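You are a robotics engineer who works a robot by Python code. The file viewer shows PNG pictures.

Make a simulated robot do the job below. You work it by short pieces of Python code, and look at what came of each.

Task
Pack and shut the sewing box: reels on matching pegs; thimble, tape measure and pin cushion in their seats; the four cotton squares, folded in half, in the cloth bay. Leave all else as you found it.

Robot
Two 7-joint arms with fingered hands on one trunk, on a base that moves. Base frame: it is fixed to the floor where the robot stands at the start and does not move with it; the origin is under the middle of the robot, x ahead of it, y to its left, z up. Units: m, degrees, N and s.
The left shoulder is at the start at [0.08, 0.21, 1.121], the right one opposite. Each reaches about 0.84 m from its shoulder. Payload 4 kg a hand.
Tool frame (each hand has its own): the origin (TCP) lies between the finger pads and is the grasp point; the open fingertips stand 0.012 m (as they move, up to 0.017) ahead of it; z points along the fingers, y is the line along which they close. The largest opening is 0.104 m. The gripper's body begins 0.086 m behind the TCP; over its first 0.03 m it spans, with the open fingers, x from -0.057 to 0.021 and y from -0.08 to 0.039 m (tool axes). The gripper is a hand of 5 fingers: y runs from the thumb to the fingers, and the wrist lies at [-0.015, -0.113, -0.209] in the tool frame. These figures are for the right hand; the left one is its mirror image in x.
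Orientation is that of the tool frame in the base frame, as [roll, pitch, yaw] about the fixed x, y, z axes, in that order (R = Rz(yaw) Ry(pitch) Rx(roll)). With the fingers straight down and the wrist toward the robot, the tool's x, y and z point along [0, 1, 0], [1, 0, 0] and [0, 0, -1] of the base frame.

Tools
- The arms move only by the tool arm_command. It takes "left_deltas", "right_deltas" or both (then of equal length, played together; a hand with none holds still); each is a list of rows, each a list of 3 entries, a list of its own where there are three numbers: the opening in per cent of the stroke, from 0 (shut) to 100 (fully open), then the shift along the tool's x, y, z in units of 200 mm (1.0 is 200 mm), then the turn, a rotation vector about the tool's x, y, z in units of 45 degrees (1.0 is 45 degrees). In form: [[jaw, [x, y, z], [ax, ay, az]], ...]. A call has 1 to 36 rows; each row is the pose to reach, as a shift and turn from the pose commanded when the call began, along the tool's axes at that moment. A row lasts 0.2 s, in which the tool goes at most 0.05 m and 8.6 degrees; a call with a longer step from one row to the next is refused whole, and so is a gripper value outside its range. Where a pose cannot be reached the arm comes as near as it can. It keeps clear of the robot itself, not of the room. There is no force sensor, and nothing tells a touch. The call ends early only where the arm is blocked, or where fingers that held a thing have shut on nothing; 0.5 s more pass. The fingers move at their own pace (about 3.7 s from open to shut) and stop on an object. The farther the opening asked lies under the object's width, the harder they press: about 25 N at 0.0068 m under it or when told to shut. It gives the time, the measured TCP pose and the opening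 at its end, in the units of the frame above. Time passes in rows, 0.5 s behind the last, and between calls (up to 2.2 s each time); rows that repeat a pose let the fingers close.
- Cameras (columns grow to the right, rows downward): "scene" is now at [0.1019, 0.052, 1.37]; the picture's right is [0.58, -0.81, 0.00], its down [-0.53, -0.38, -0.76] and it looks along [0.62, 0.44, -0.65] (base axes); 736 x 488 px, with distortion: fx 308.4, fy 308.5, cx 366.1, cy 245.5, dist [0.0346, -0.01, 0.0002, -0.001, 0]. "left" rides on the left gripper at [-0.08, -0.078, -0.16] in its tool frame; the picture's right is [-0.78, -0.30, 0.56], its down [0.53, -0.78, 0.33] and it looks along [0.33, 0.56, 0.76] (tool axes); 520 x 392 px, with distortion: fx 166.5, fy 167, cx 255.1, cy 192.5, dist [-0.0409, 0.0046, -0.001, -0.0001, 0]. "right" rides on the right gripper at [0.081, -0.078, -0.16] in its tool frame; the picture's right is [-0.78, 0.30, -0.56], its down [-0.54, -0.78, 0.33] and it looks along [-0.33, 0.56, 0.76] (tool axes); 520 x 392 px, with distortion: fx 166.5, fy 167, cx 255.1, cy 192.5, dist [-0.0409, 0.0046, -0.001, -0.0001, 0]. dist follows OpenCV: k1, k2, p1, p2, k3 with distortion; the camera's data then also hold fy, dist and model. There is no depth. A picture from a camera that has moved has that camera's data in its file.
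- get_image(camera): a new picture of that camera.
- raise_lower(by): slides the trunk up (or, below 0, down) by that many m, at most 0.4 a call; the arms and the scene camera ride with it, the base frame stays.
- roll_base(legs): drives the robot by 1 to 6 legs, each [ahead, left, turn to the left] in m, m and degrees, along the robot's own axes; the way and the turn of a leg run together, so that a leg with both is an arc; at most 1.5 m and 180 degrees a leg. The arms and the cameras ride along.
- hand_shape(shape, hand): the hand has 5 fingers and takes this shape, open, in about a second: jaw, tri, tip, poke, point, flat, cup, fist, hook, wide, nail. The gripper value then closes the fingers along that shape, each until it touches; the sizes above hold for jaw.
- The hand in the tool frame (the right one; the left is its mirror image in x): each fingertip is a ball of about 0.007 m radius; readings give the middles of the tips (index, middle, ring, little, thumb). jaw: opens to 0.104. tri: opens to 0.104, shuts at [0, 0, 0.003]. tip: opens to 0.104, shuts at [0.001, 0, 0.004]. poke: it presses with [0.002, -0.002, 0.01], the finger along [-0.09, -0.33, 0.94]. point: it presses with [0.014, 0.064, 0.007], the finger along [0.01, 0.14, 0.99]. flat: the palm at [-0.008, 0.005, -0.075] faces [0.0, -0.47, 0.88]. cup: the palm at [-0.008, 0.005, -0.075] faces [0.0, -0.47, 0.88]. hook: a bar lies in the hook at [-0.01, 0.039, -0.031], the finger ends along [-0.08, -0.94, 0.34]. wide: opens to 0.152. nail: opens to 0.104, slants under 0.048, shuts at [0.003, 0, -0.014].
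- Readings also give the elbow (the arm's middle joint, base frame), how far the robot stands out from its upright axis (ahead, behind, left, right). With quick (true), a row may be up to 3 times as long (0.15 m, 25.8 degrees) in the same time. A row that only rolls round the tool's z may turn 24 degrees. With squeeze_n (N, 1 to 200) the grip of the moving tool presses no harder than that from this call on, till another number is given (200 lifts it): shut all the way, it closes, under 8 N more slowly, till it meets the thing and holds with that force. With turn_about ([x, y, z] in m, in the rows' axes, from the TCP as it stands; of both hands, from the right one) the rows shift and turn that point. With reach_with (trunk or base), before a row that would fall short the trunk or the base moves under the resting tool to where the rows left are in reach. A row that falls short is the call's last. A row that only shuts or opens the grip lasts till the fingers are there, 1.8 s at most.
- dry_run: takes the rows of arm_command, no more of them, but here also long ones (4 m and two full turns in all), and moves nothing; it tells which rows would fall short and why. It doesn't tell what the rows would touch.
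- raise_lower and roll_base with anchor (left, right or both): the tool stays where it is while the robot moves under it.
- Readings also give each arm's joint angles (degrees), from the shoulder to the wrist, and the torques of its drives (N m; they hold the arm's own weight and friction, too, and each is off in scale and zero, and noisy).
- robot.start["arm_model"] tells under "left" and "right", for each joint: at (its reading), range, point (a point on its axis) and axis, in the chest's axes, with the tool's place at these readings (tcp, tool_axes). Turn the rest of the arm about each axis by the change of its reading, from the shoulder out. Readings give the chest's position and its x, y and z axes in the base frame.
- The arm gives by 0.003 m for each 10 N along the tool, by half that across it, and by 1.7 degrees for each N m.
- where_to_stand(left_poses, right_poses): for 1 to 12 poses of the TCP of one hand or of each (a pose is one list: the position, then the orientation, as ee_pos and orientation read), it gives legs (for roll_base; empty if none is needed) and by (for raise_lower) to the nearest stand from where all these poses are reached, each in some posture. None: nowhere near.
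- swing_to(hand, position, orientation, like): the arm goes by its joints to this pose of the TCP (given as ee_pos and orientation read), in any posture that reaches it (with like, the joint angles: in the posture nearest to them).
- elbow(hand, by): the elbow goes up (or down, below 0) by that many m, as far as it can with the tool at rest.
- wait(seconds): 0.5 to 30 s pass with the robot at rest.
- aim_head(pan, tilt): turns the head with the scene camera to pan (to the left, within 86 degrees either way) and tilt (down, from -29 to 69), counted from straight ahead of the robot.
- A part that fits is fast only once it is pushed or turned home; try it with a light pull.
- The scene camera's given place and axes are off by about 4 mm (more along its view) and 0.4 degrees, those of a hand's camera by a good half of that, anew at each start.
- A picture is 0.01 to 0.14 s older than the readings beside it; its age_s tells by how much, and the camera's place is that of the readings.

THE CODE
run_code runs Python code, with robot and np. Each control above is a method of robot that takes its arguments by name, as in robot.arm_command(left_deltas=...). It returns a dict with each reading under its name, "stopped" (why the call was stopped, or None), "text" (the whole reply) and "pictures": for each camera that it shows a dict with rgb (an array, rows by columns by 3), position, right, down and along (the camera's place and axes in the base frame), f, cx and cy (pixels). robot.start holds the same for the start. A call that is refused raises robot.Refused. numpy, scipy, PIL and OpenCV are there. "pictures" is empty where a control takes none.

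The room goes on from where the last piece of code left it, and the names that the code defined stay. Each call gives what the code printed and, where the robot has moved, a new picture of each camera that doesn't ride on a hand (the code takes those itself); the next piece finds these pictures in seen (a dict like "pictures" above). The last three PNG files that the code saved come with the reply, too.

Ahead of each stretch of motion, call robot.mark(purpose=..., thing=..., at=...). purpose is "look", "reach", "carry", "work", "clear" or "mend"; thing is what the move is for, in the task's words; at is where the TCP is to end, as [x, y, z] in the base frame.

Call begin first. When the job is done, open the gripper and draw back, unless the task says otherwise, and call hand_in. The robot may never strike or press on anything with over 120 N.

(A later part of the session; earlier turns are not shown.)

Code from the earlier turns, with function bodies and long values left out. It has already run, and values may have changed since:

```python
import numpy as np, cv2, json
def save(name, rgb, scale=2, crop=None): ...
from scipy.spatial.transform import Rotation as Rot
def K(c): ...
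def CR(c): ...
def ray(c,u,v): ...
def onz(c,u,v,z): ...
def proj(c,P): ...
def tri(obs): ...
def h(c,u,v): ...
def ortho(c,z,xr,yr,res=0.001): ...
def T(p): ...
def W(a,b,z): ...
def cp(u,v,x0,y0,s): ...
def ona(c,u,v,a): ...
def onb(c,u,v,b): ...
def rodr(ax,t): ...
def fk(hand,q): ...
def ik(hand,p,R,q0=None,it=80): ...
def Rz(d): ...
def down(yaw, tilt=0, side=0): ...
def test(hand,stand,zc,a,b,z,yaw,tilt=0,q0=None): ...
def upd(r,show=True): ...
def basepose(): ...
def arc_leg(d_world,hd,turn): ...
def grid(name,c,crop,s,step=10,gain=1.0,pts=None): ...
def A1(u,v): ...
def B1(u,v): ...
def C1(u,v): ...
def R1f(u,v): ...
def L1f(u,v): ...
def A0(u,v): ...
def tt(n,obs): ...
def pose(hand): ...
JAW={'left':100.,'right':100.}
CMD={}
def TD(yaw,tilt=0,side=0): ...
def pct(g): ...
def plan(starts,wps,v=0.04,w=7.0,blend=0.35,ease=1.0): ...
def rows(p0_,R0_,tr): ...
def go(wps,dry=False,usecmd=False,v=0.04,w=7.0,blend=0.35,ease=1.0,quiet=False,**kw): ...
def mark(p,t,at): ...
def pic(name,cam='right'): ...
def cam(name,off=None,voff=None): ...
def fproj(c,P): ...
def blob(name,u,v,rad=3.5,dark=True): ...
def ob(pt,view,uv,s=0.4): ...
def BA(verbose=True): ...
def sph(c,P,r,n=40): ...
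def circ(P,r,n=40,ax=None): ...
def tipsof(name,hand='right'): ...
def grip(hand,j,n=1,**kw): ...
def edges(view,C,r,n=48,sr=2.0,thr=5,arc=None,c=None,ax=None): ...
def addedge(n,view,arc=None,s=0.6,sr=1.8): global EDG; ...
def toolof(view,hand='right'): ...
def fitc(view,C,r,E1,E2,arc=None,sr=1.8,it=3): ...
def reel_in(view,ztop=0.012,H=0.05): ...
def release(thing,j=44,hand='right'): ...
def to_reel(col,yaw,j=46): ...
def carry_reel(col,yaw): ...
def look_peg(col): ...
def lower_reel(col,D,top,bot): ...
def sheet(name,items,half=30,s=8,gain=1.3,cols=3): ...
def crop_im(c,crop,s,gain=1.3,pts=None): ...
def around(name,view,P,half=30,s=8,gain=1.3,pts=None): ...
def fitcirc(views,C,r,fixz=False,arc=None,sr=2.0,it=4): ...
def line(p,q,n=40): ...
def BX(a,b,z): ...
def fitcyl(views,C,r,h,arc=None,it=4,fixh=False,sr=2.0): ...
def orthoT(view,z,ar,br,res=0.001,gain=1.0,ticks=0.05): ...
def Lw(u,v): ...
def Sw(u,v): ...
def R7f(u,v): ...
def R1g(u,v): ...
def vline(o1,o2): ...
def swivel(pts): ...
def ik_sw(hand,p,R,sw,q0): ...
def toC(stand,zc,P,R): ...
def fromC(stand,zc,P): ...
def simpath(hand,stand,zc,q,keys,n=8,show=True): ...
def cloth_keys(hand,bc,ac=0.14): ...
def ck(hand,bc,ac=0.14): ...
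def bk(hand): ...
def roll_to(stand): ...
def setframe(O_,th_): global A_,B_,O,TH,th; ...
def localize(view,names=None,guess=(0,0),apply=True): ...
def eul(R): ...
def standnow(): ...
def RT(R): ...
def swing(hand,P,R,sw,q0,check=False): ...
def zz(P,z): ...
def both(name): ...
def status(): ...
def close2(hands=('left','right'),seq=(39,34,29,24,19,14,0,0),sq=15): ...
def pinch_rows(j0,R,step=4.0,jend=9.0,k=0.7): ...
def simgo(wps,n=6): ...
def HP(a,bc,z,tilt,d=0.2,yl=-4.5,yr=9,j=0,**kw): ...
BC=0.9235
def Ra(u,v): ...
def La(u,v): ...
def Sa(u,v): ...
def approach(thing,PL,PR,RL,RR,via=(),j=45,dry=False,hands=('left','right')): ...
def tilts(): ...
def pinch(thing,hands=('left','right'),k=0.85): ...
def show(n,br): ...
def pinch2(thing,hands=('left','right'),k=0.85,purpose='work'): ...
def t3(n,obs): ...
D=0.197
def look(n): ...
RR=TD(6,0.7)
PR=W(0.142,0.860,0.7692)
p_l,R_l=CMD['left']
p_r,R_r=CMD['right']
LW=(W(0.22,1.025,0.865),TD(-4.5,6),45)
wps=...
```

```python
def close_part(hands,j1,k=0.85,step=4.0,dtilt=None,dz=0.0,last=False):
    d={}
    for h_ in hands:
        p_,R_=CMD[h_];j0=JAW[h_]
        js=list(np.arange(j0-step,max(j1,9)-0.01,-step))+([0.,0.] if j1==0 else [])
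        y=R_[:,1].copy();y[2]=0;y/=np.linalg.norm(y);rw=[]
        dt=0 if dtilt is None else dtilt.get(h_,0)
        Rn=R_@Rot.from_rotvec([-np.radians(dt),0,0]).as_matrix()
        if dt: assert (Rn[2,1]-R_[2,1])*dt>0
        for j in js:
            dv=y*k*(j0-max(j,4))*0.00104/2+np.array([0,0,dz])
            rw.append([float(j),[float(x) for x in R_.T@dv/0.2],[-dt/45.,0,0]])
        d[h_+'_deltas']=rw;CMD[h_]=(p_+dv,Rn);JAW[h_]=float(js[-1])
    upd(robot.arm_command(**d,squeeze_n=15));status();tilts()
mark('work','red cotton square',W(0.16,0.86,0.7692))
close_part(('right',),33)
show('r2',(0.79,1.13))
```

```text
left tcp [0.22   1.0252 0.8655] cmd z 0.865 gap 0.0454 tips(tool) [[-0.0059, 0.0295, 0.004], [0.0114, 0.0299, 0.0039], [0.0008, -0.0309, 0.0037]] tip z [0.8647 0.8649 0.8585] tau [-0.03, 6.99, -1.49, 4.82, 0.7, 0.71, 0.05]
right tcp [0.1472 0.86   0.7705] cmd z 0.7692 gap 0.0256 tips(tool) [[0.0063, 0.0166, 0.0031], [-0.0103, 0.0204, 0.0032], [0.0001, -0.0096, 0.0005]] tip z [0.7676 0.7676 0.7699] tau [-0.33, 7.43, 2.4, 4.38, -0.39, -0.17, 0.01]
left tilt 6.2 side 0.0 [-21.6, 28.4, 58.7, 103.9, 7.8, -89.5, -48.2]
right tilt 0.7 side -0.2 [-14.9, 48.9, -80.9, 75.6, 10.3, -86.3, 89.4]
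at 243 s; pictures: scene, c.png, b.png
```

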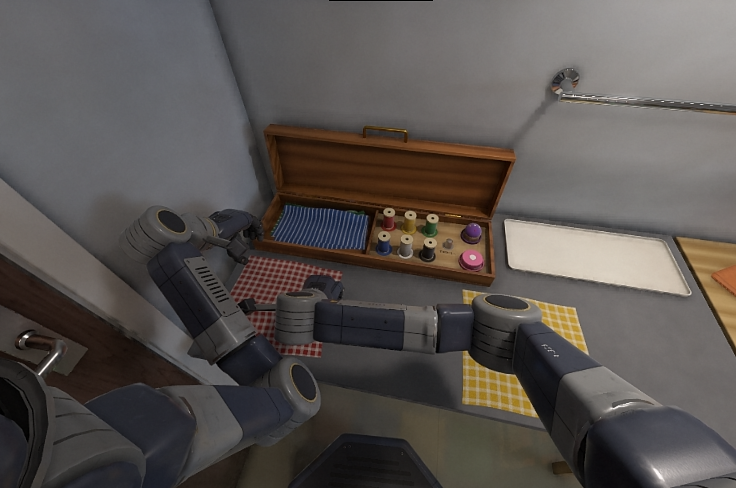

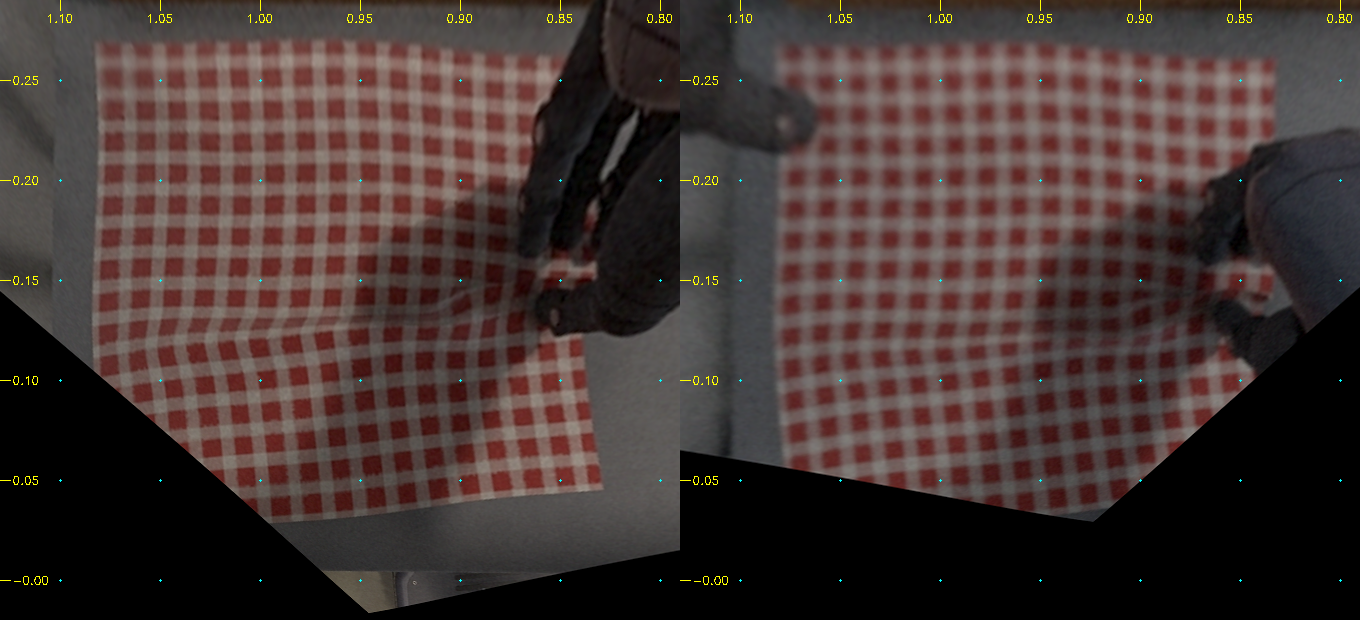

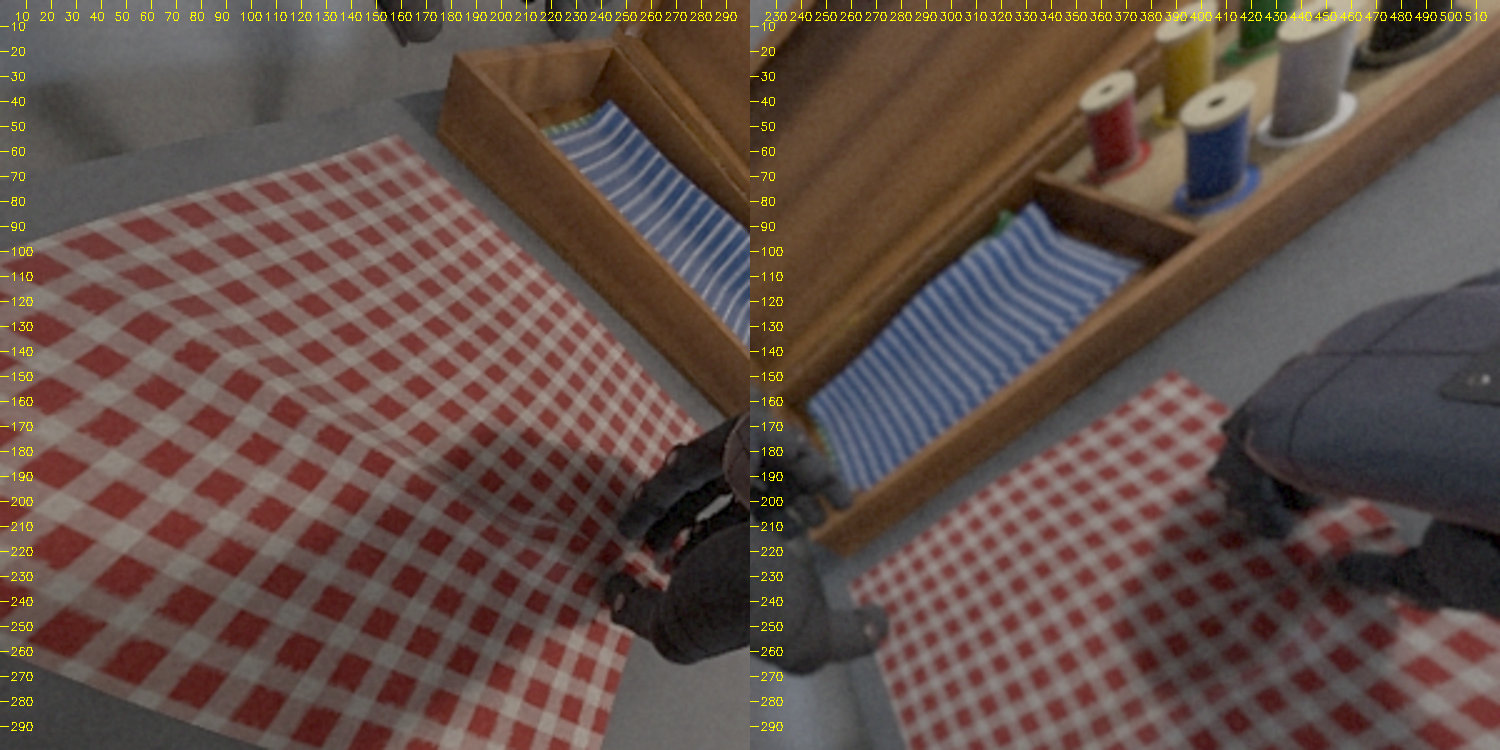

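```python
JAW['right']=25.
close_part(('right',),0,k=0.6)
show('r3',(0.79,1.13))
```

```text
left tcp [0.2199 1.0252 0.8655] cmd z 0.865 gap 0.0454 tips(tool) [[-0.0059, 0.0295, 0.004], [0.0114, 0.0299, 0.0039], [0.0008, -0.0309, 0.0037]] tip z [0.8647 0.8649 0.8585] tau [-0.01, 7.8, -1.73, 4.58, 0.66, 0.69, 0.08]
right tcp [0.153  0.8613 0.7712] cmd z 0.7692 gap 0.0086 tips(tool) [[0.0056, 0.0107, 0.0035], [-0.0115, 0.0093, 0.0019], [0.0011, -0.0022, 0.0004]] tip z [0.7678 0.7694 0.7708] tau [0.34, 8.15, 2.51, 2.77, -0.66, -0.05, -0.06]
left tilt 6.2 side 0.0 [-21.5, 28.4, 58.7, 103.8, 7.8, -89.4, -48.3]
right tilt 0.6 side -0.1 [-14.9, 49.3, -80.3, 74.7, 10.7, -85.5, 88.7]
at 245 s; pictures: scene, c.png, b.png
```

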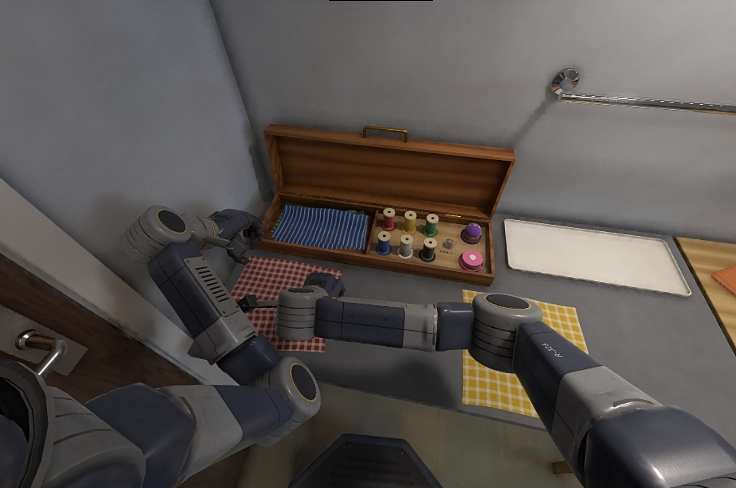

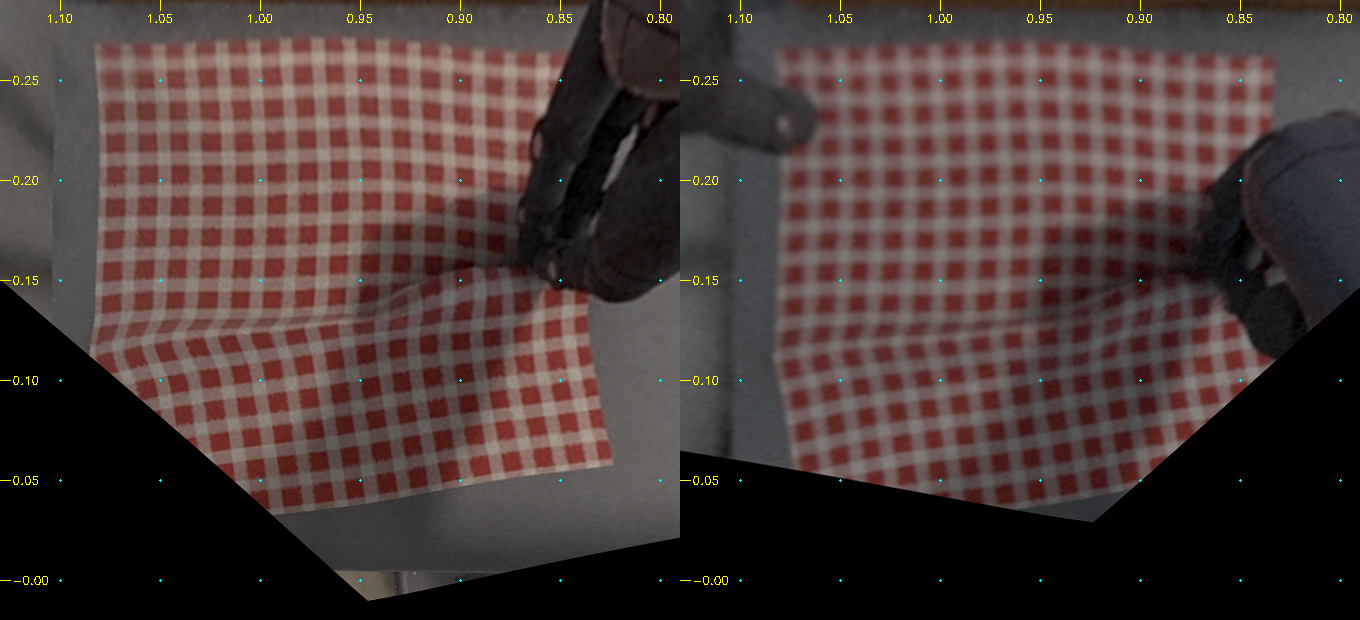

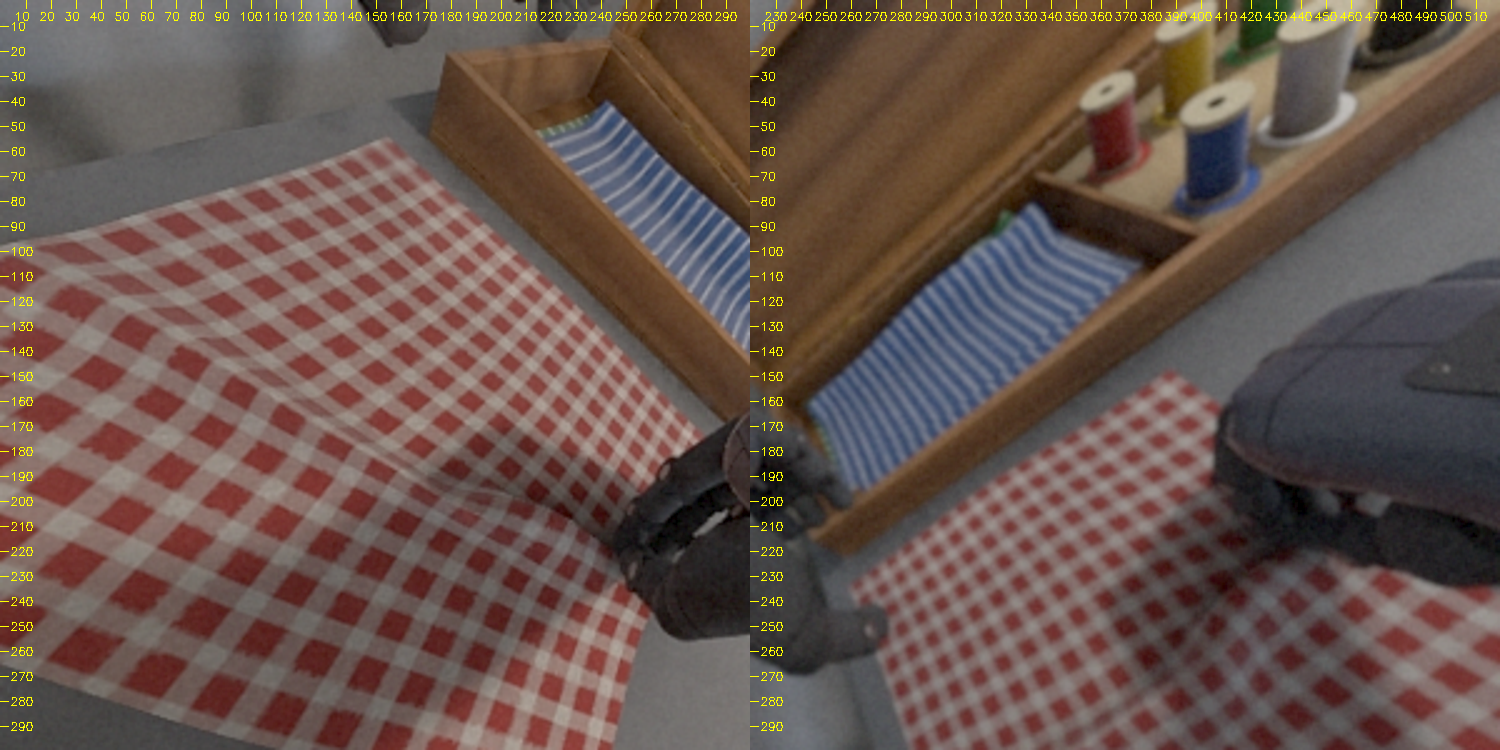

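```python
pr,_=pose('right')
PL=W(0.146,1.023,0.7690);RL=TD(-4.5,1.4)
wps=[dict(left=(W(0.205,1.025,0.858),TD(-4.5,5),45),right=(W(0.153,0.859,0.784),TD(6,1),0),v=0.01),
     dict(left=(W(0.17,1.024,0.835),TD(-4.5,3),45),right=(W(0.152,0.826,0.794),TD(9,1),0),v=0.012),
     dict(left=(zz(PL,0.80),RL,45),right=(W(0.152,0.825,0.795),TD(9,1),0),v=0.018)]
simgo(wps)
mark('reach','red cotton square',PL)
go(wps)
status();tilts()
show('r4',(0.77,1.11))
```

```text
l [0.205 1.025 0.858] q [-22.  26.  60. 105.   9. -90. -48.] e 0.0001 elb [-0.08  0.84  0.91] wr [0.08 1.05 1.06] sw -24 minz 0.91 maxb 0.84
   l [0.17  1.024 0.835] q [-26.  18.  64. 108.  14. -89. -47.] e 0.0001 elb [-0.12  0.85  0.89] wr [0.05 1.05 1.04] sw -18 minz 9 maxb 0.85
   l [0.146 1.023 0.8  ] q [-32.   7.  67. 108.  20. -83. -43.] e 0.0002 elb [-0.17  0.86  0.88] wr [0.03 1.05 1.01] sw -8 minz 9 maxb 0.86
   r [0.153 0.859 0.784] q [-14.  50. -80.  76.  11. -87.  88.] e 0.0001 elb [0.07 0.53 0.98] wr [0.04 0.83 0.99] sw -56 minz 0.98 maxb 0.53
   r [0.152 0.826 0.794] q [ -5.  48. -84.  86.  10. -88.  84.] e 0.0 elb [0.07 0.49 0.98] wr [0.04 0.79 1.  ] sw -55 minz 0.98 maxb 0.53
   r [0.152 0.825 0.795] q [ -5.  48. -84.  86.  10. -88.  84.] e 0.0 elb [0.07 0.49 0.98] wr [0.04 0.79 1.  ] sw -55 minz 0.98 maxb 0.49
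left 9 rows; at [0.1459 1.0233 0.8001] err mm [-0.1  0.3  0.1] deg [0.3 0.2 0.2] gap 0.0454 elbow [-0.18  0.87  0.88] chest z 1.1796
right 9 rows; at [0.1524 0.825  0.7928] err mm [ 0.4  0.  -2.2] deg [0.2 0.3 0.1] gap 0.005 elbow [0.07 0.49 0.98] chest z 1.1796
left tcp [0.1459 1.0233 0.8001] cmd z 0.8 gap 0.0454 tips(tool) [[-0.0059, 0.0295, 0.004], [0.0114, 0.0299, 0.0039], [0.0008, -0.0309, 0.0037]] tip z [0.7966 0.7968 0.7958] tau [0.44, 3.65, -0.12, 5.36, 0.55, 0.58, 0.02]
right tcp [0.1524 0.825  0.7928] cmd z 0.795 gap 0.005 tips(tool) [[0.0058, 0.008, 0.0027], [-0.0111, 0.0061, 0.0023], [0.0007, 0.0019, -0.0004]] tip z [0.7902 0.7905 0.7932] tau [0.37, 8.26, 3.22, 5.07, -1.02, -0.04, -0.02]
left tilt 1.1 side 0.2 [-31.3, 6.7, 64.9, 108.6, 19.9, -83.1, -42.4]
right tilt 0.8 side 0.3 [-4.2, 48.2, -84.4, 86.5, 10.2, -87.7, 84.6]
at 248 s; pictures: scene, c.png, b.png
```

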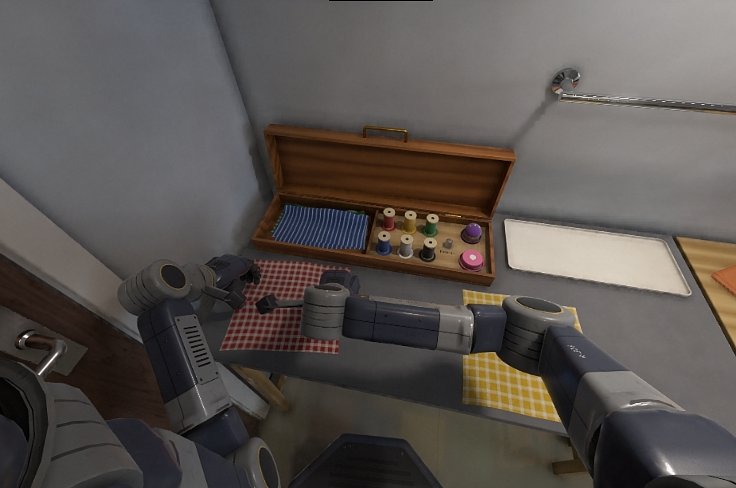

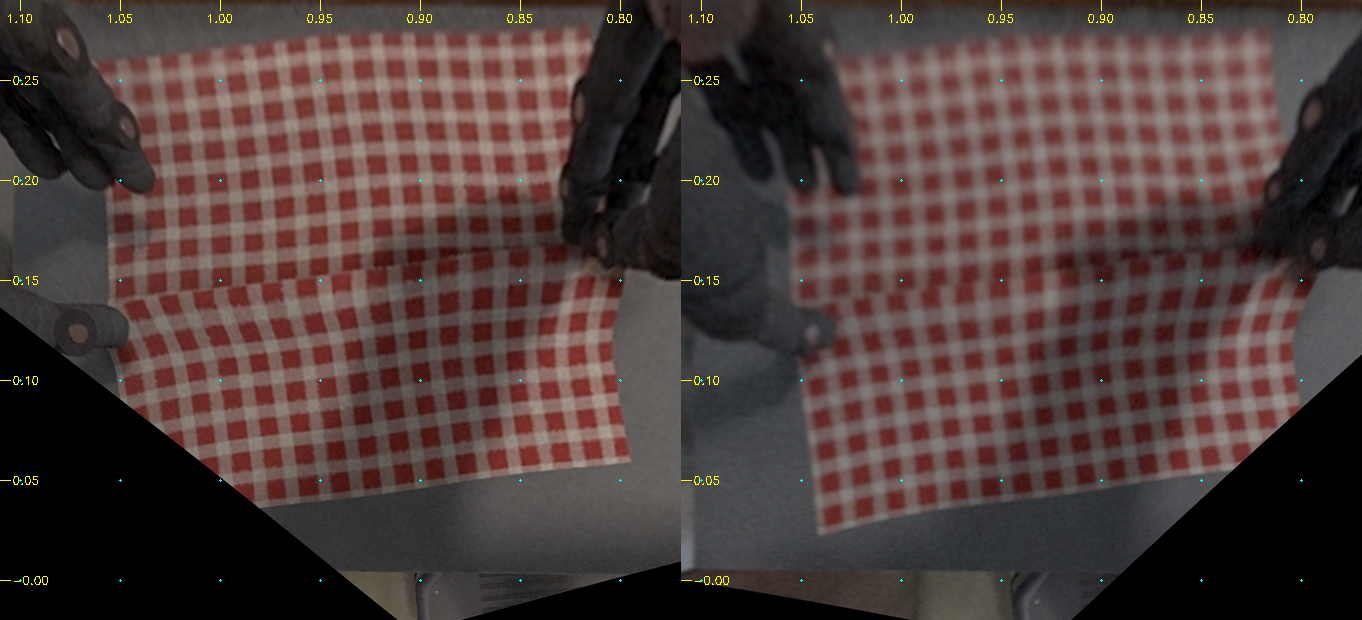

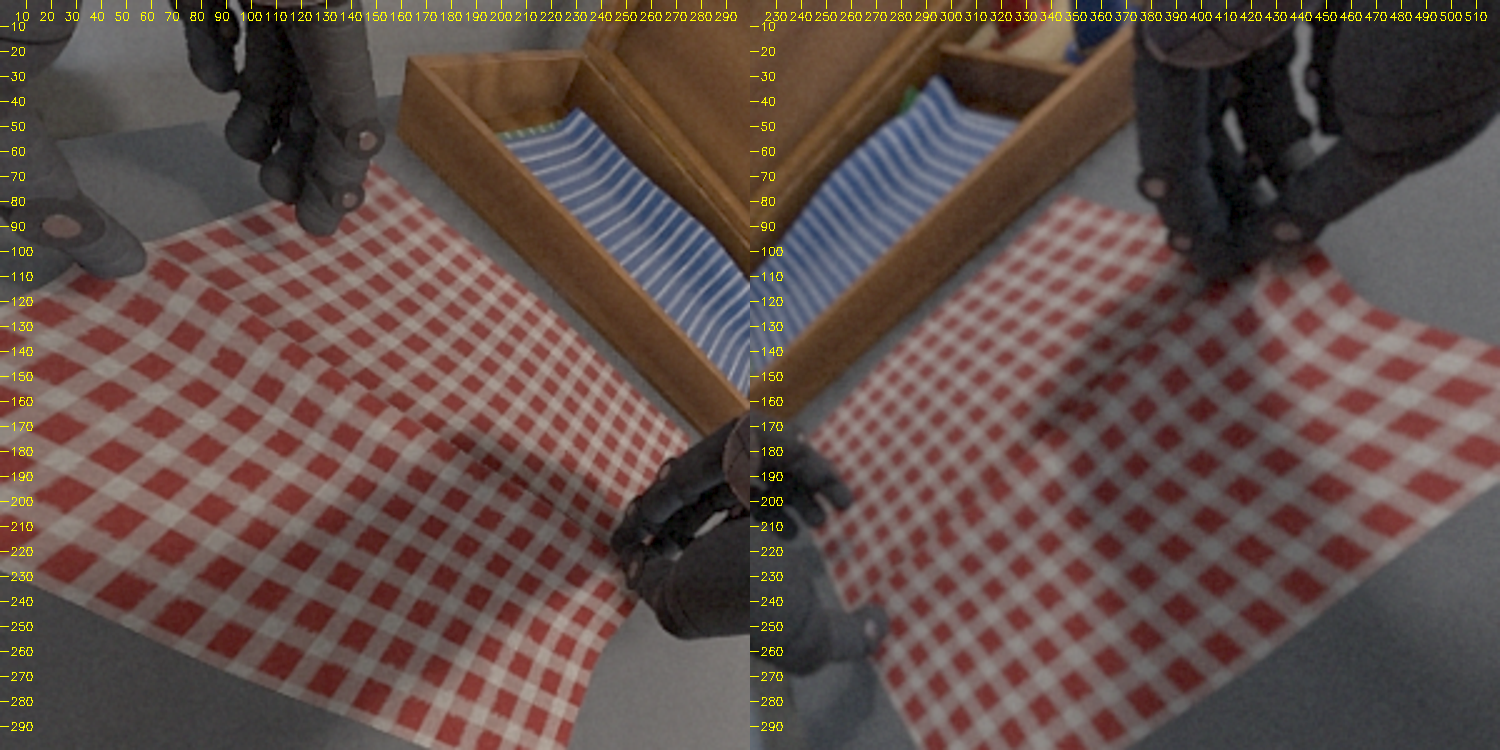

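```python
PL=W(0.144,1.025,0.7690);RL=TD(-3.5,1.35)
go([dict(left=(zz(PL,0.780),RL,45),v=0.010),dict(left=(PL,RL,45),v=0.005)],ease=0.6,usecmd=True)
status();tilts()
mark('work','red cotton square',W(0.16,1.025,0.769))
close_part(('left',),0,k=0.8)
show('r5',(0.77,1.11))
```

```text
left 5 rows; at [0.1437 1.0249 0.7718] err mm [-0.3 -0.1  2.8] deg [0.3 0.2 0.3] gap 0.0457 elbow [-0.2   0.88  0.88] chest z 1.1798
left tcp [0.1437 1.0249 0.7718] cmd z 0.769 gap 0.0457 tips(tool) [[-0.0059, 0.0295, 0.004], [0.0114, 0.0299, 0.0039], [0.0008, -0.0309, 0.0037]] tip z [0.7683 0.7685 0.7676] tau [0.44, 1.53, 0.13, 3.76, 0.09, 0.14, -0.02]
right tcp [0.152  0.8243 0.7933] cmd z 0.795 gap 0.005 tips(tool) [[0.0058, 0.008, 0.0027], [-0.0111, 0.0061, 0.0023], [0.0007, 0.0019, -0.0004]] tip z [0.7908 0.791  0.7937] tau [-0.12, 8.04, 3.28, 4.37, -0.94, 0.21, -0.03]
left tilt 1.0 side 0.2 [-33.3, 1.3, 64.0, 105.0, 22.8, -75.8, -39.8]
right tilt 0.9 side 0.3 [-4.1, 48.2, -84.5, 86.6, 10.2, -87.7, 84.6]
left tcp [0.1614 1.0246 0.7718] cmd z 0.769 gap 0.0 tips(tool) [[-0.0062, 0.0053, 0.0036], [0.0109, 0.0046, 0.004], [0.0009, -0.005, 0.0032]] tip z [0.7683 0.7679 0.7685] tau [0.13, 2.28, -0.26, 3.94, 0.04, -0.05, 0.05]
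right tcp [0.1521 0.8244 0.7932] cmd z 0.795 gap 0.005 tips(tool) [[0.0058, 0.008, 0.0027], [-0.0111, 0.0061, 0.0023], [0.0007, 0.0019, -0.0004]] tip z [0.7907 0.7909 0.7936] tau [-0.2, 8.06, 3.24, 4.82, -0.98, 0.1, 0.01]
left tilt 1.3 side 0.2 [-31.6, 6.6, 63.8, 102.5, 19.3, -76.4, -42.3]
right tilt 0.9 side 0.3 [-4.1, 48.2, -84.5, 86.6, 10.2, -87.7, 84.5]
at 252 s; pictures: scene, c.png, b.png
```

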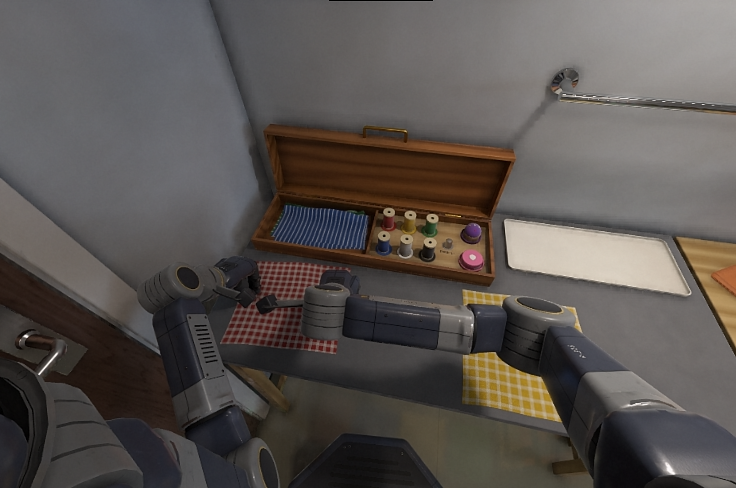

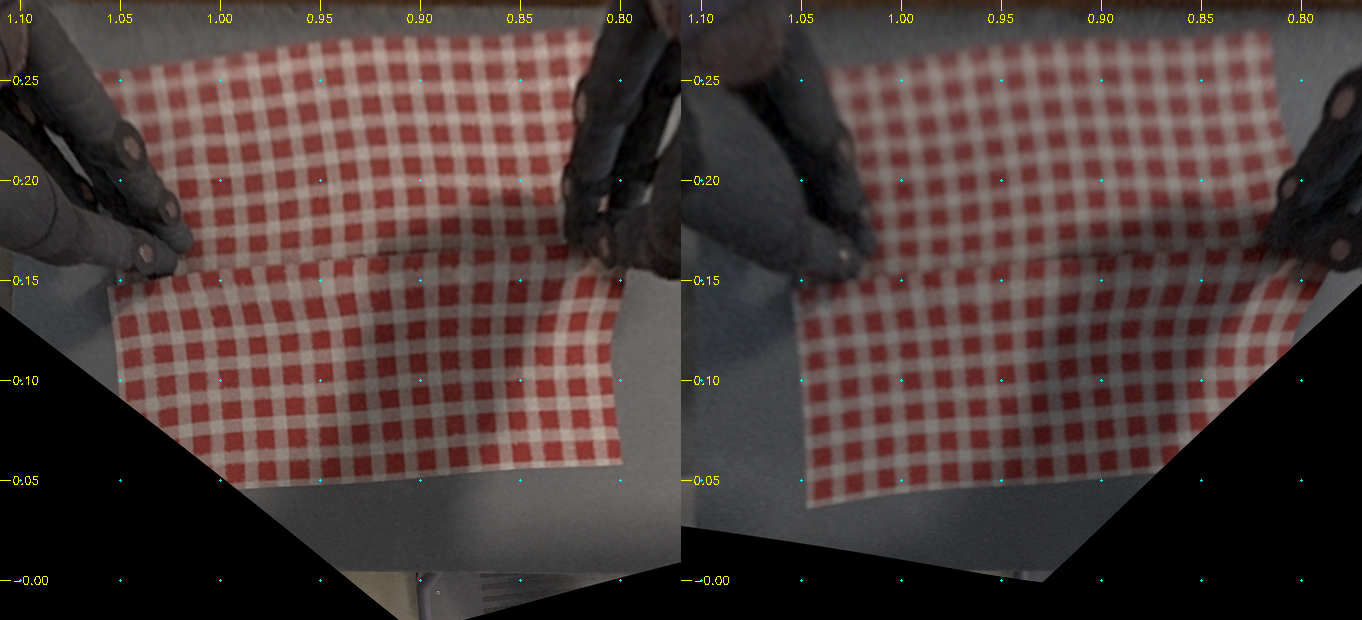

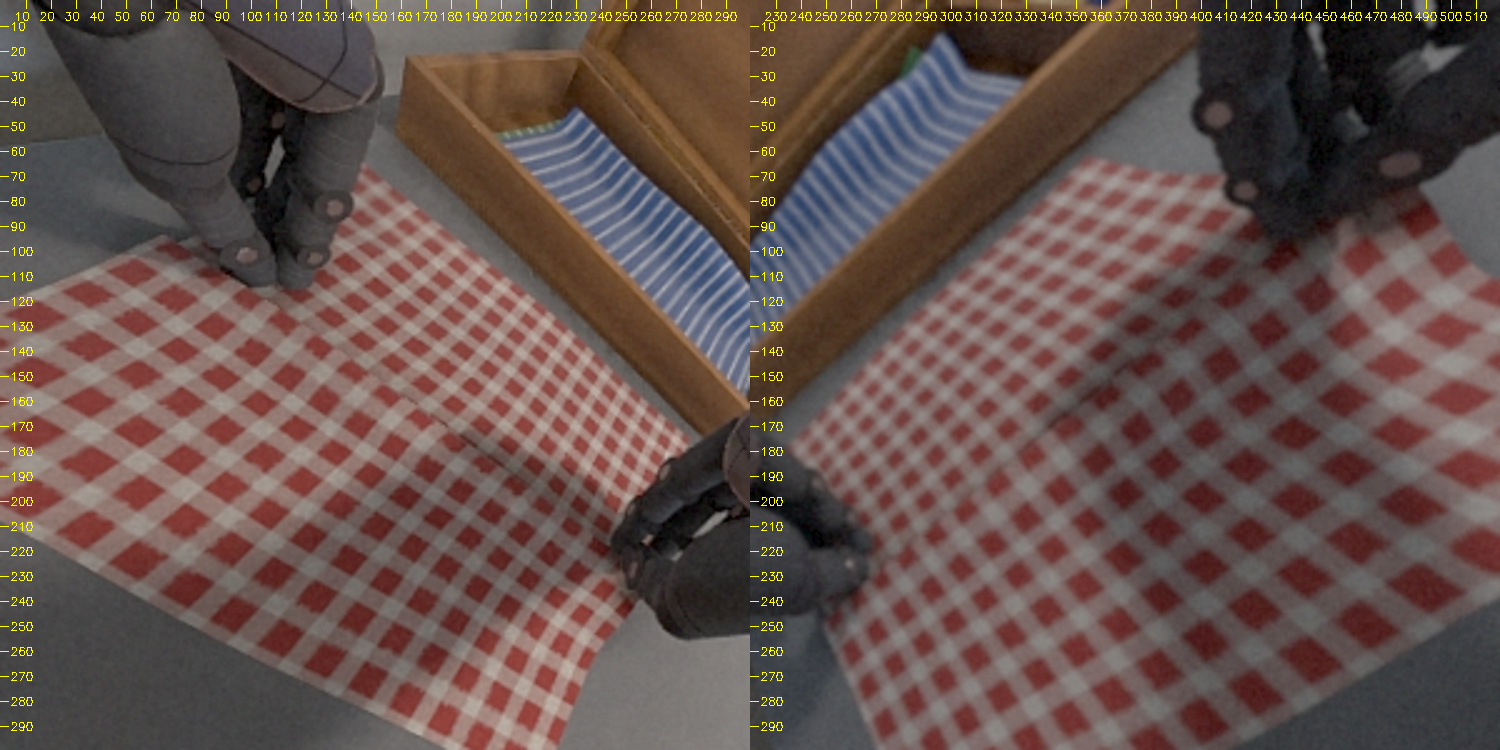

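```python
PL=W(0.143,1.025,0.7688);RL=TD(-3.5,1.9)
p_l,R_l=CMD['left']
mark('mend','red cotton square',PL)
go([dict(left=(zz(p_l,0.787),R_l,0),v=0.008),dict(left=(zz(PL,0.79),RL,42),v=0.005,n=7),dict(left=(zz(PL,0.778),RL,42),v=0.006),dict(left=(PL,RL,42),v=0.005)],ease=0.6,usecmd=True)
status();tilts()
show('r6',(0.77,1.11))
```

```text
left 14 rows; at [0.1429 1.0248 0.7722] err mm [-0.1 -0.2  3.4] deg [0.3 0.4 0.3] gap 0.0428 elbow [-0.21  0.88  0.88] chest z 1.1803
left tcp [0.1429 1.0248 0.7722] cmd z 0.7688 gap 0.0428 tips(tool) [[-0.0069, 0.0285, 0.0043], [0.0108, 0.0285, 0.0036], [0.0016, -0.0295, 0.0032]] tip z [0.7686 0.7695 0.7682] tau [-0.22, 1.58, -0.04, 3.59, 0.24, 0.16, 0.04]
right tcp [0.1518 0.8244 0.7936] cmd z 0.795 gap 0.005 tips(tool) [[0.0058, 0.008, 0.0027], [-0.0111, 0.0061, 0.0023], [-0.0009, 0.0026, -0.0014]] tip z [0.7911 0.7913 0.795 ] tau [-0.12, 7.88, 3.25, 4.37, -0.98, 0.24, 0.01]
left tilt 1.6 side 0.4 [-36.2, -0.1, 66.1, 105.3, 23.9, -74.6, -39.1]
right tilt 0.9 side 0.3 [-4.1, 48.1, -84.5, 86.6, 10.1, -87.6, 84.6]
at 255 s; pictures: scene, c.png, b.png
```

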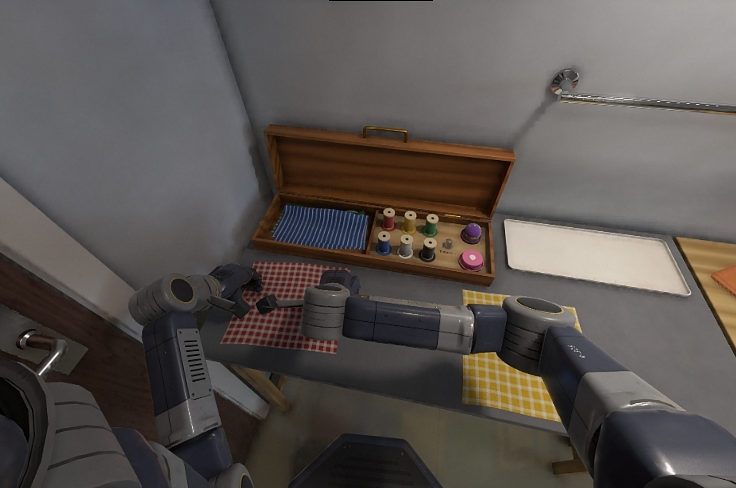

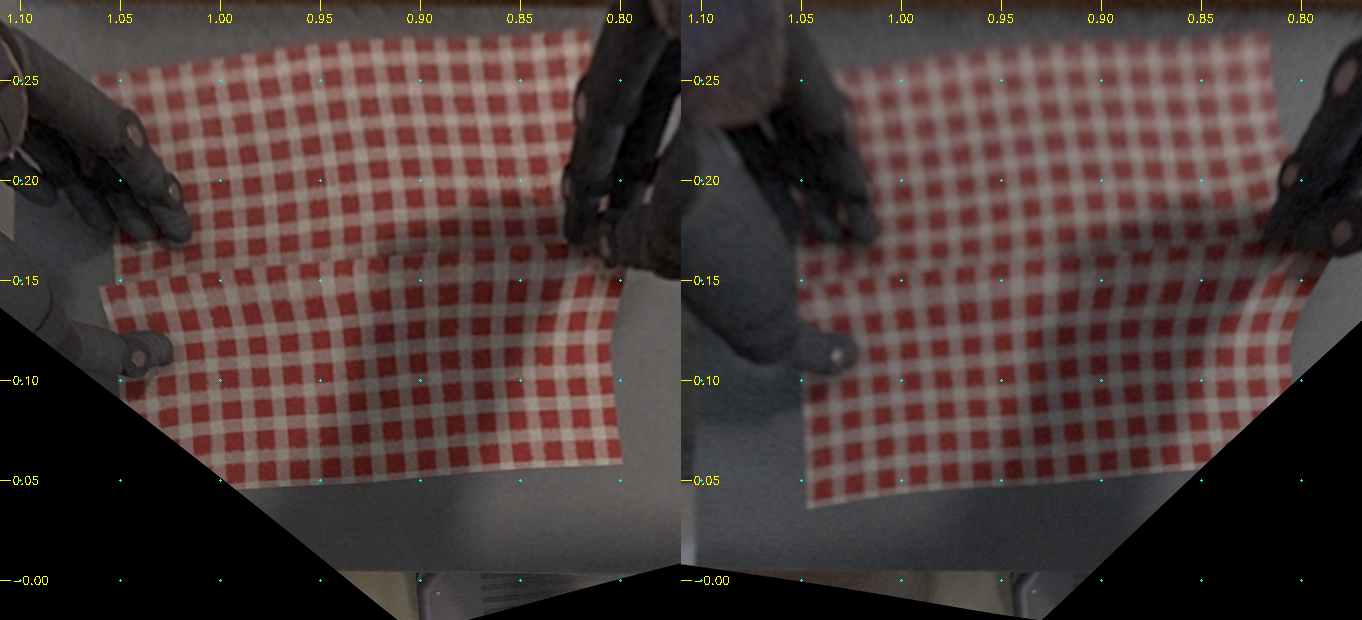

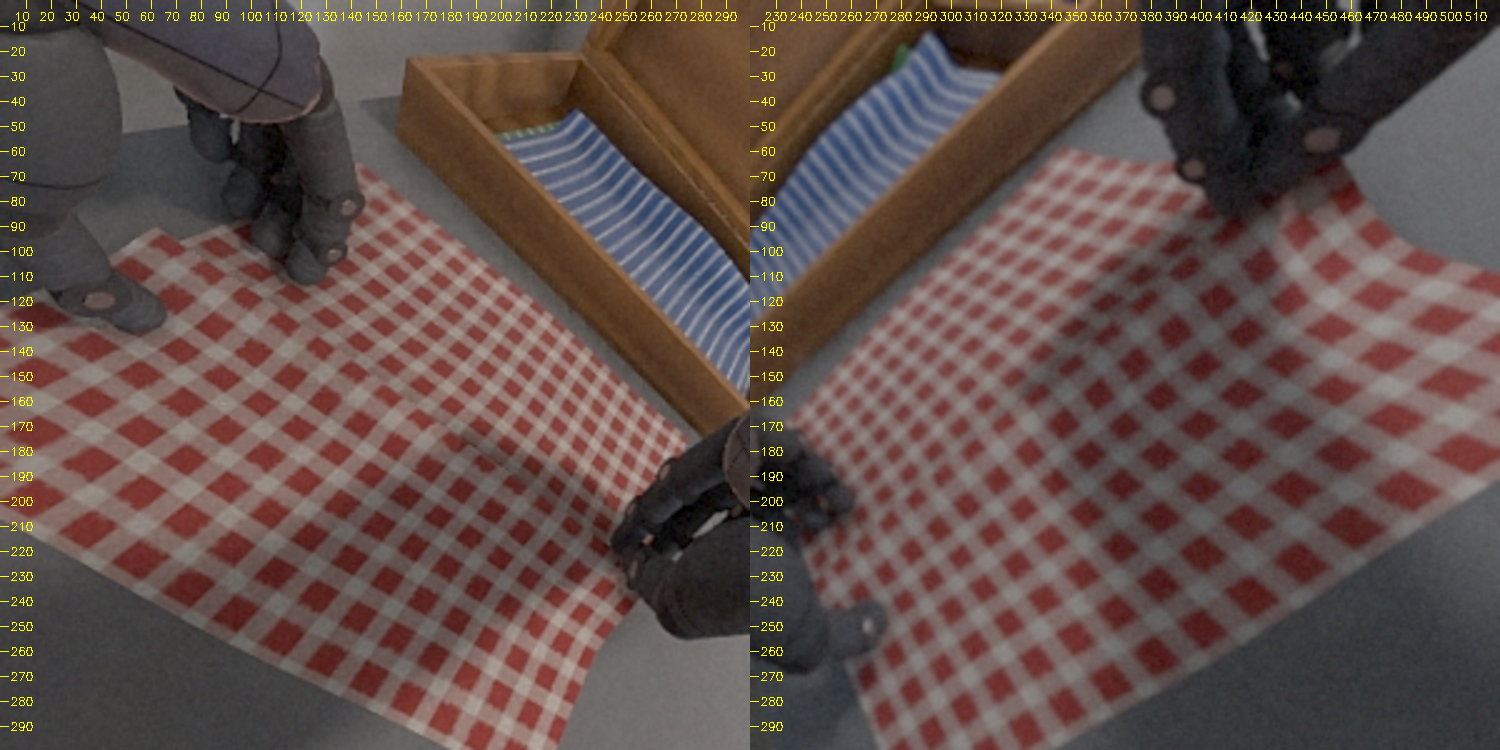

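```python
close_part(('left',),0,k=0.15)
show('r7',(0.77,1.11))
```

```text
left tcp [0.1466 1.0245 0.7706] cmd z 0.7688 gap 0.0112 tips(tool) [[-0.0054, 0.0117, 0.0032], [0.011, 0.0116, 0.003], [-0.002, -0.0028, -0.0003]] tip z [0.7678 0.768  0.7708] tau [0.43, 1.15, 0.47, 4.2, -0.05, 0.03, -0.03]
right tcp [0.1523 0.8244 0.7932] cmd z 0.795 gap 0.005 tips(tool) [[0.0058, 0.008, 0.0027], [-0.0111, 0.0061, 0.0023], [-0.0009, 0.0026, -0.0014]] tip z [0.7906 0.7909 0.7946] tau [-0.1, 8.11, 3.28, 4.78, -0.98, 0.02, 0.02]
left tilt 1.8 side 0.2 [-36.0, 0.6, 66.2, 104.7, 23.7, -74.3, -39.6]
right tilt 0.8 side 0.3 [-4.1, 48.1, -84.5, 86.6, 10.1, -87.6, 84.6]
at 259 s; pictures: scene, c.png, b.png
```

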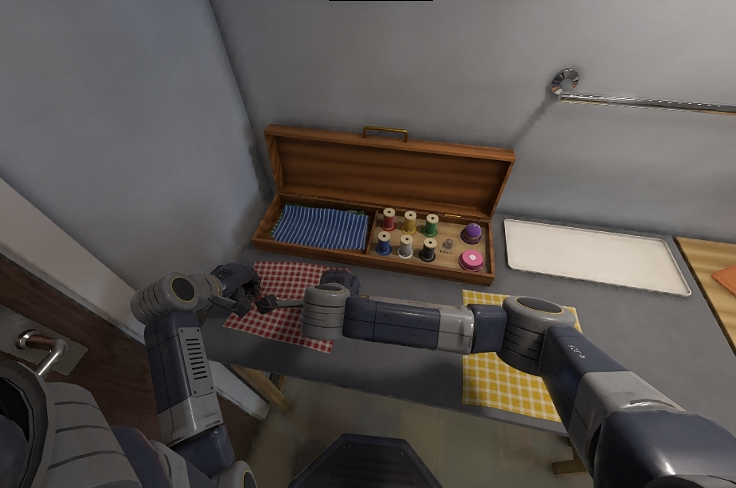

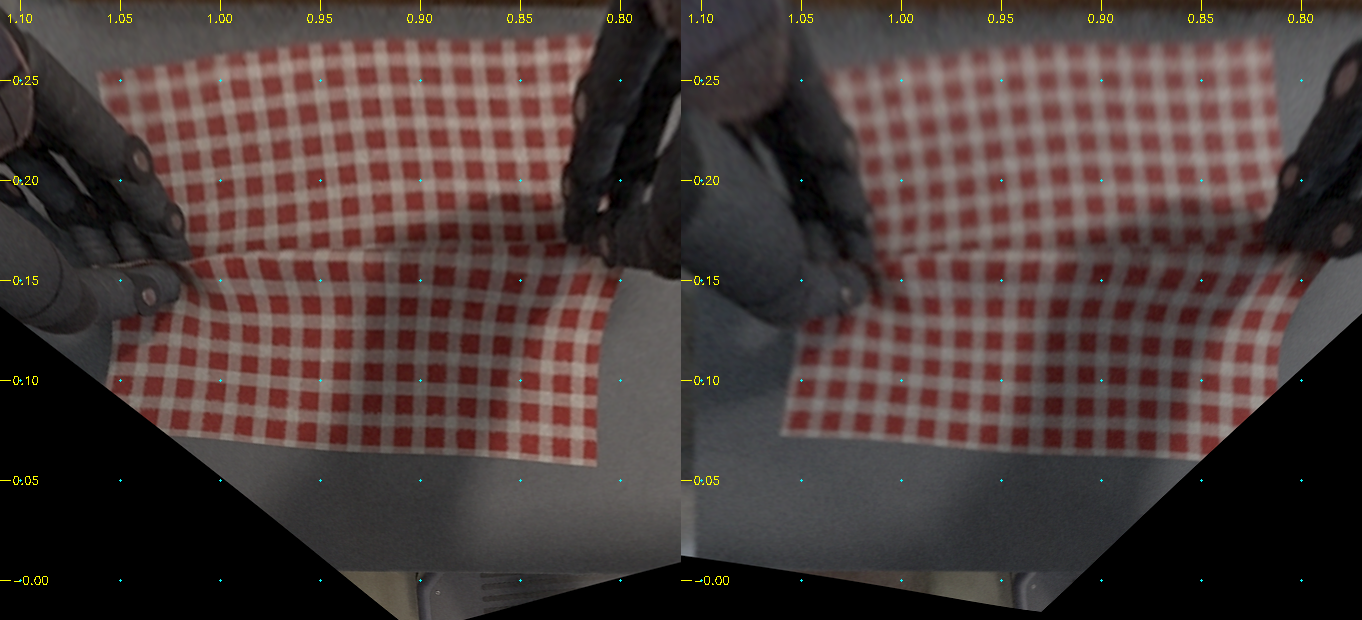

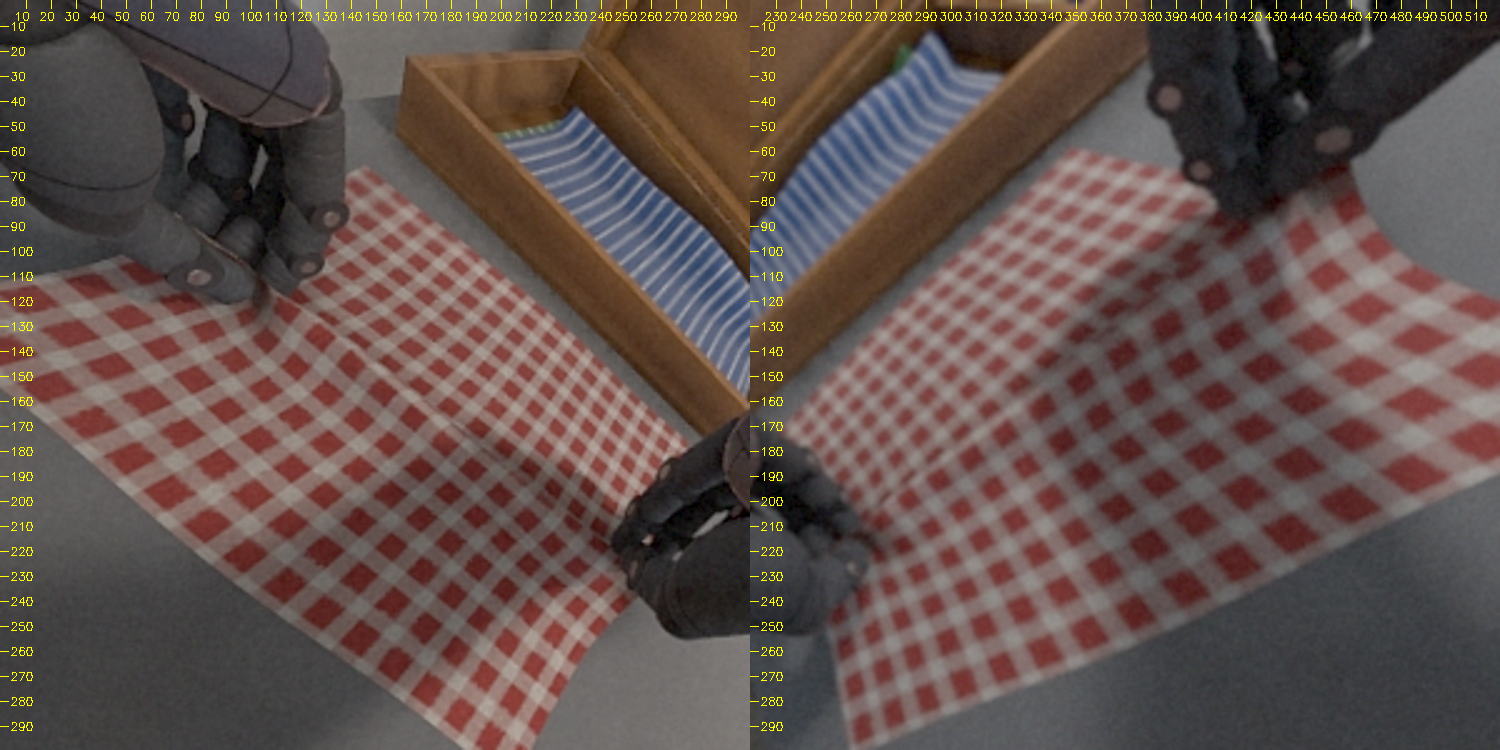

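```python
D=0.199;BC=0.9255
wps=[dict(left=(W(0.150,1.025,0.80),TD(-4,2.5),0),right=(W(0.152,0.825,0.803),TD(9,2),0),v=0.012),
     HP(0.175,BC,0.87,7,d=D,v=0.022),HP(0.215,BC,0.935,11,d=D,v=0.025),HP(0.26,BC,0.957,13,d=D,v=0.025)]
simgo(wps)
mark('carry','red cotton square',W(0.40,BC,0.81))
go(wps,usecmd=True)
status()
look('r8')
```

```text
l [0.15  1.025 0.8  ] q [-33.   7.  67. 107.  21. -81. -43.] e 0.0002 elb [-0.17  0.86  0.88] wr [0.03 1.05 1.  ] sw -8 minz 9 maxb 0.88
   l [0.176 1.025 0.87 ] q [-24.  21.  63. 112.  14. -93. -48.] e 0.0002 elb [-0.1   0.84  0.9 ] wr [0.04 1.05 1.06] sw -21 minz 9 maxb 0.86
   l [0.216 1.025 0.935] q [-18.  35.  56. 110.   7. -98. -48.] e 0.0001 elb [-0.03  0.84  0.93] wr [0.07 1.05 1.12] sw -29 minz 0.91 maxb 0.84
   l [0.261 1.025 0.957] q [-16.  42.  52. 103.   3. -95. -47.] e 0.0 elb [-0.01  0.84  0.95] wr [0.11 1.05 1.14] sw -32 minz 0.93 maxb 0.84
   r [0.152 0.825 0.803] q [ -5.  49. -84.  87.  10. -89.  85.] e 0.0001 elb [0.07 0.49 0.98] wr [0.04 0.79 1.01] sw -56 minz 0.98 maxb 0.49
   r [0.174 0.826 0.87 ] q [ -5.  55. -81.  92.  11. -95.  82.] e 0.0002 elb [0.09 0.5  1.01] wr [0.04 0.79 1.06] sw -58 minz 0.99 maxb 0.5
   r [0.214 0.826 0.935] q [ -5.  63. -76.  92.  14. -97.  77.] e 0.0 elb [0.11 0.5  1.04] wr [0.07 0.79 1.12] sw -61 minz 1.01 maxb 0.5
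   r [0.259 0.826 0.957] q [ -4.  66. -73.  87.  16. -92.  73.] e 0.0002 elb [0.12 0.5  1.05] wr [0.11 0.79 1.14] sw -62 minz 1.04 maxb 0.5
STOPPED: stopped in row 12 (right hand): the held thing left the tool; the commanded pose is now the measured one
clock: 262.0
left_ee_pos: [0.302, 1.1562, 0.9444]
left_orientation: [168.4, -0.5, 102.5]
left_finger_gap: 0.0047
left_shape: jaw
left_fingertips: [[-0.0064, 0.0111, 0.004], [0.0114, 0.0075, 0.002], [0.028, 0.0046, -0.0003], [0.0425, 0.0072, -0.012], [-0.0019, -0.0013, 0.0007]]
left_joint angles: [-16.9, 38.2, 53.6, 108.2, 4.9, -97.6, -47.8]
left_joint torques: [-0.42, 8.52, -1.69, 4.36, 0.85, 0.84, 0.04]
left_elbow: [0.109, 0.905, 0.937]
right_ee_pos: [0.3582, 0.965, 0.9431]
right_orientation: [168.2, -0.1, 116.2]
right_finger_gap: 0.0
right_shape: jaw
right_fingertips: [[0.0058, 0.0063, 0.0043], [-0.0111, 0.0041, 0.003], [-0.0278, 0.0044, -0.0001], [-0.0418, 0.006, -0.0114], [-0.0001, -0.0046, 0.0013]]
right_joint angles: [-3.6, 64.2, -75.0, 90.9, 14.8, -94.6, 75.8]
right_joint torques: [-0.34, 9.77, 3.88, 2.73, -1.17, 0.48, -0.04]
right_elbow: [0.342, 0.617, 1.045]
left joints allow a turn about the tool's z of: [180.0, -80.0]
right joints allow a turn about the tool's z of: [40.0, -210.0]
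trunk travel left (down, up): [-0.555, 0.285]
robot x, y, heading: [-0.0606, 0.6788, 22.6]
stands out: [0.56, 0.27, 0.4, 0.28]
chest position: [-0.0594, 0.6815, 1.18]
chest axes: [[0.924, 0.3823, -0.0025], [-0.3824, 0.924, -0.0007], [0.002, 0.0016, 1.0]]
head pan, tilt: [5.0, 52.0]
stopped in row 12 (right hand): the held thing left the tool; the commanded pose is now the measured one
left 13 rows; at [0.2362 1.0246 0.9444] err mm [-25.1  -0.4 -12.6] deg [1.4 0.4 0.3] gap 0.0047 elbow [-0.02  0.84  0.94] chest z 1.18
right 13 rows; at [0.2334 0.8253 0.9431] err mm [-25.4  -0.7 -13.9] deg [1.2 0.1 0. ] gap 0.0 elbow [0.11 0.5  1.04] chest z 1.18
left tcp [0.2362 1.0246 0.9444] cmd z 0.957 gap 0.0047 tips(tool) [[-0.0064, 0.0111, 0.004], [0.0114, 0.0075, 0.002], [-0.0019, -0.0013, 0.0007]] tip z [0.9427 0.944  0.9434] tau [-0.42, 8.52, -1.69, 4.36, 0.85, 0.84, 0.04]
right tcp [0.2334 0.8253 0.9431] cmd z 0.957 gap 0.0 tips(tool) [[0.0058, 0.0063, 0.0043], [-0.0111, 0.0041, 0.003], [-0.0001, -0.0046, 0.0013]] tip z [0.9402 0.941  0.9409] tau [-0.34, 9.77, 3.88, 2.73, -1.17, 0.48, -0.04]
at 263 s; pictures: scene, b.png, a.png
```

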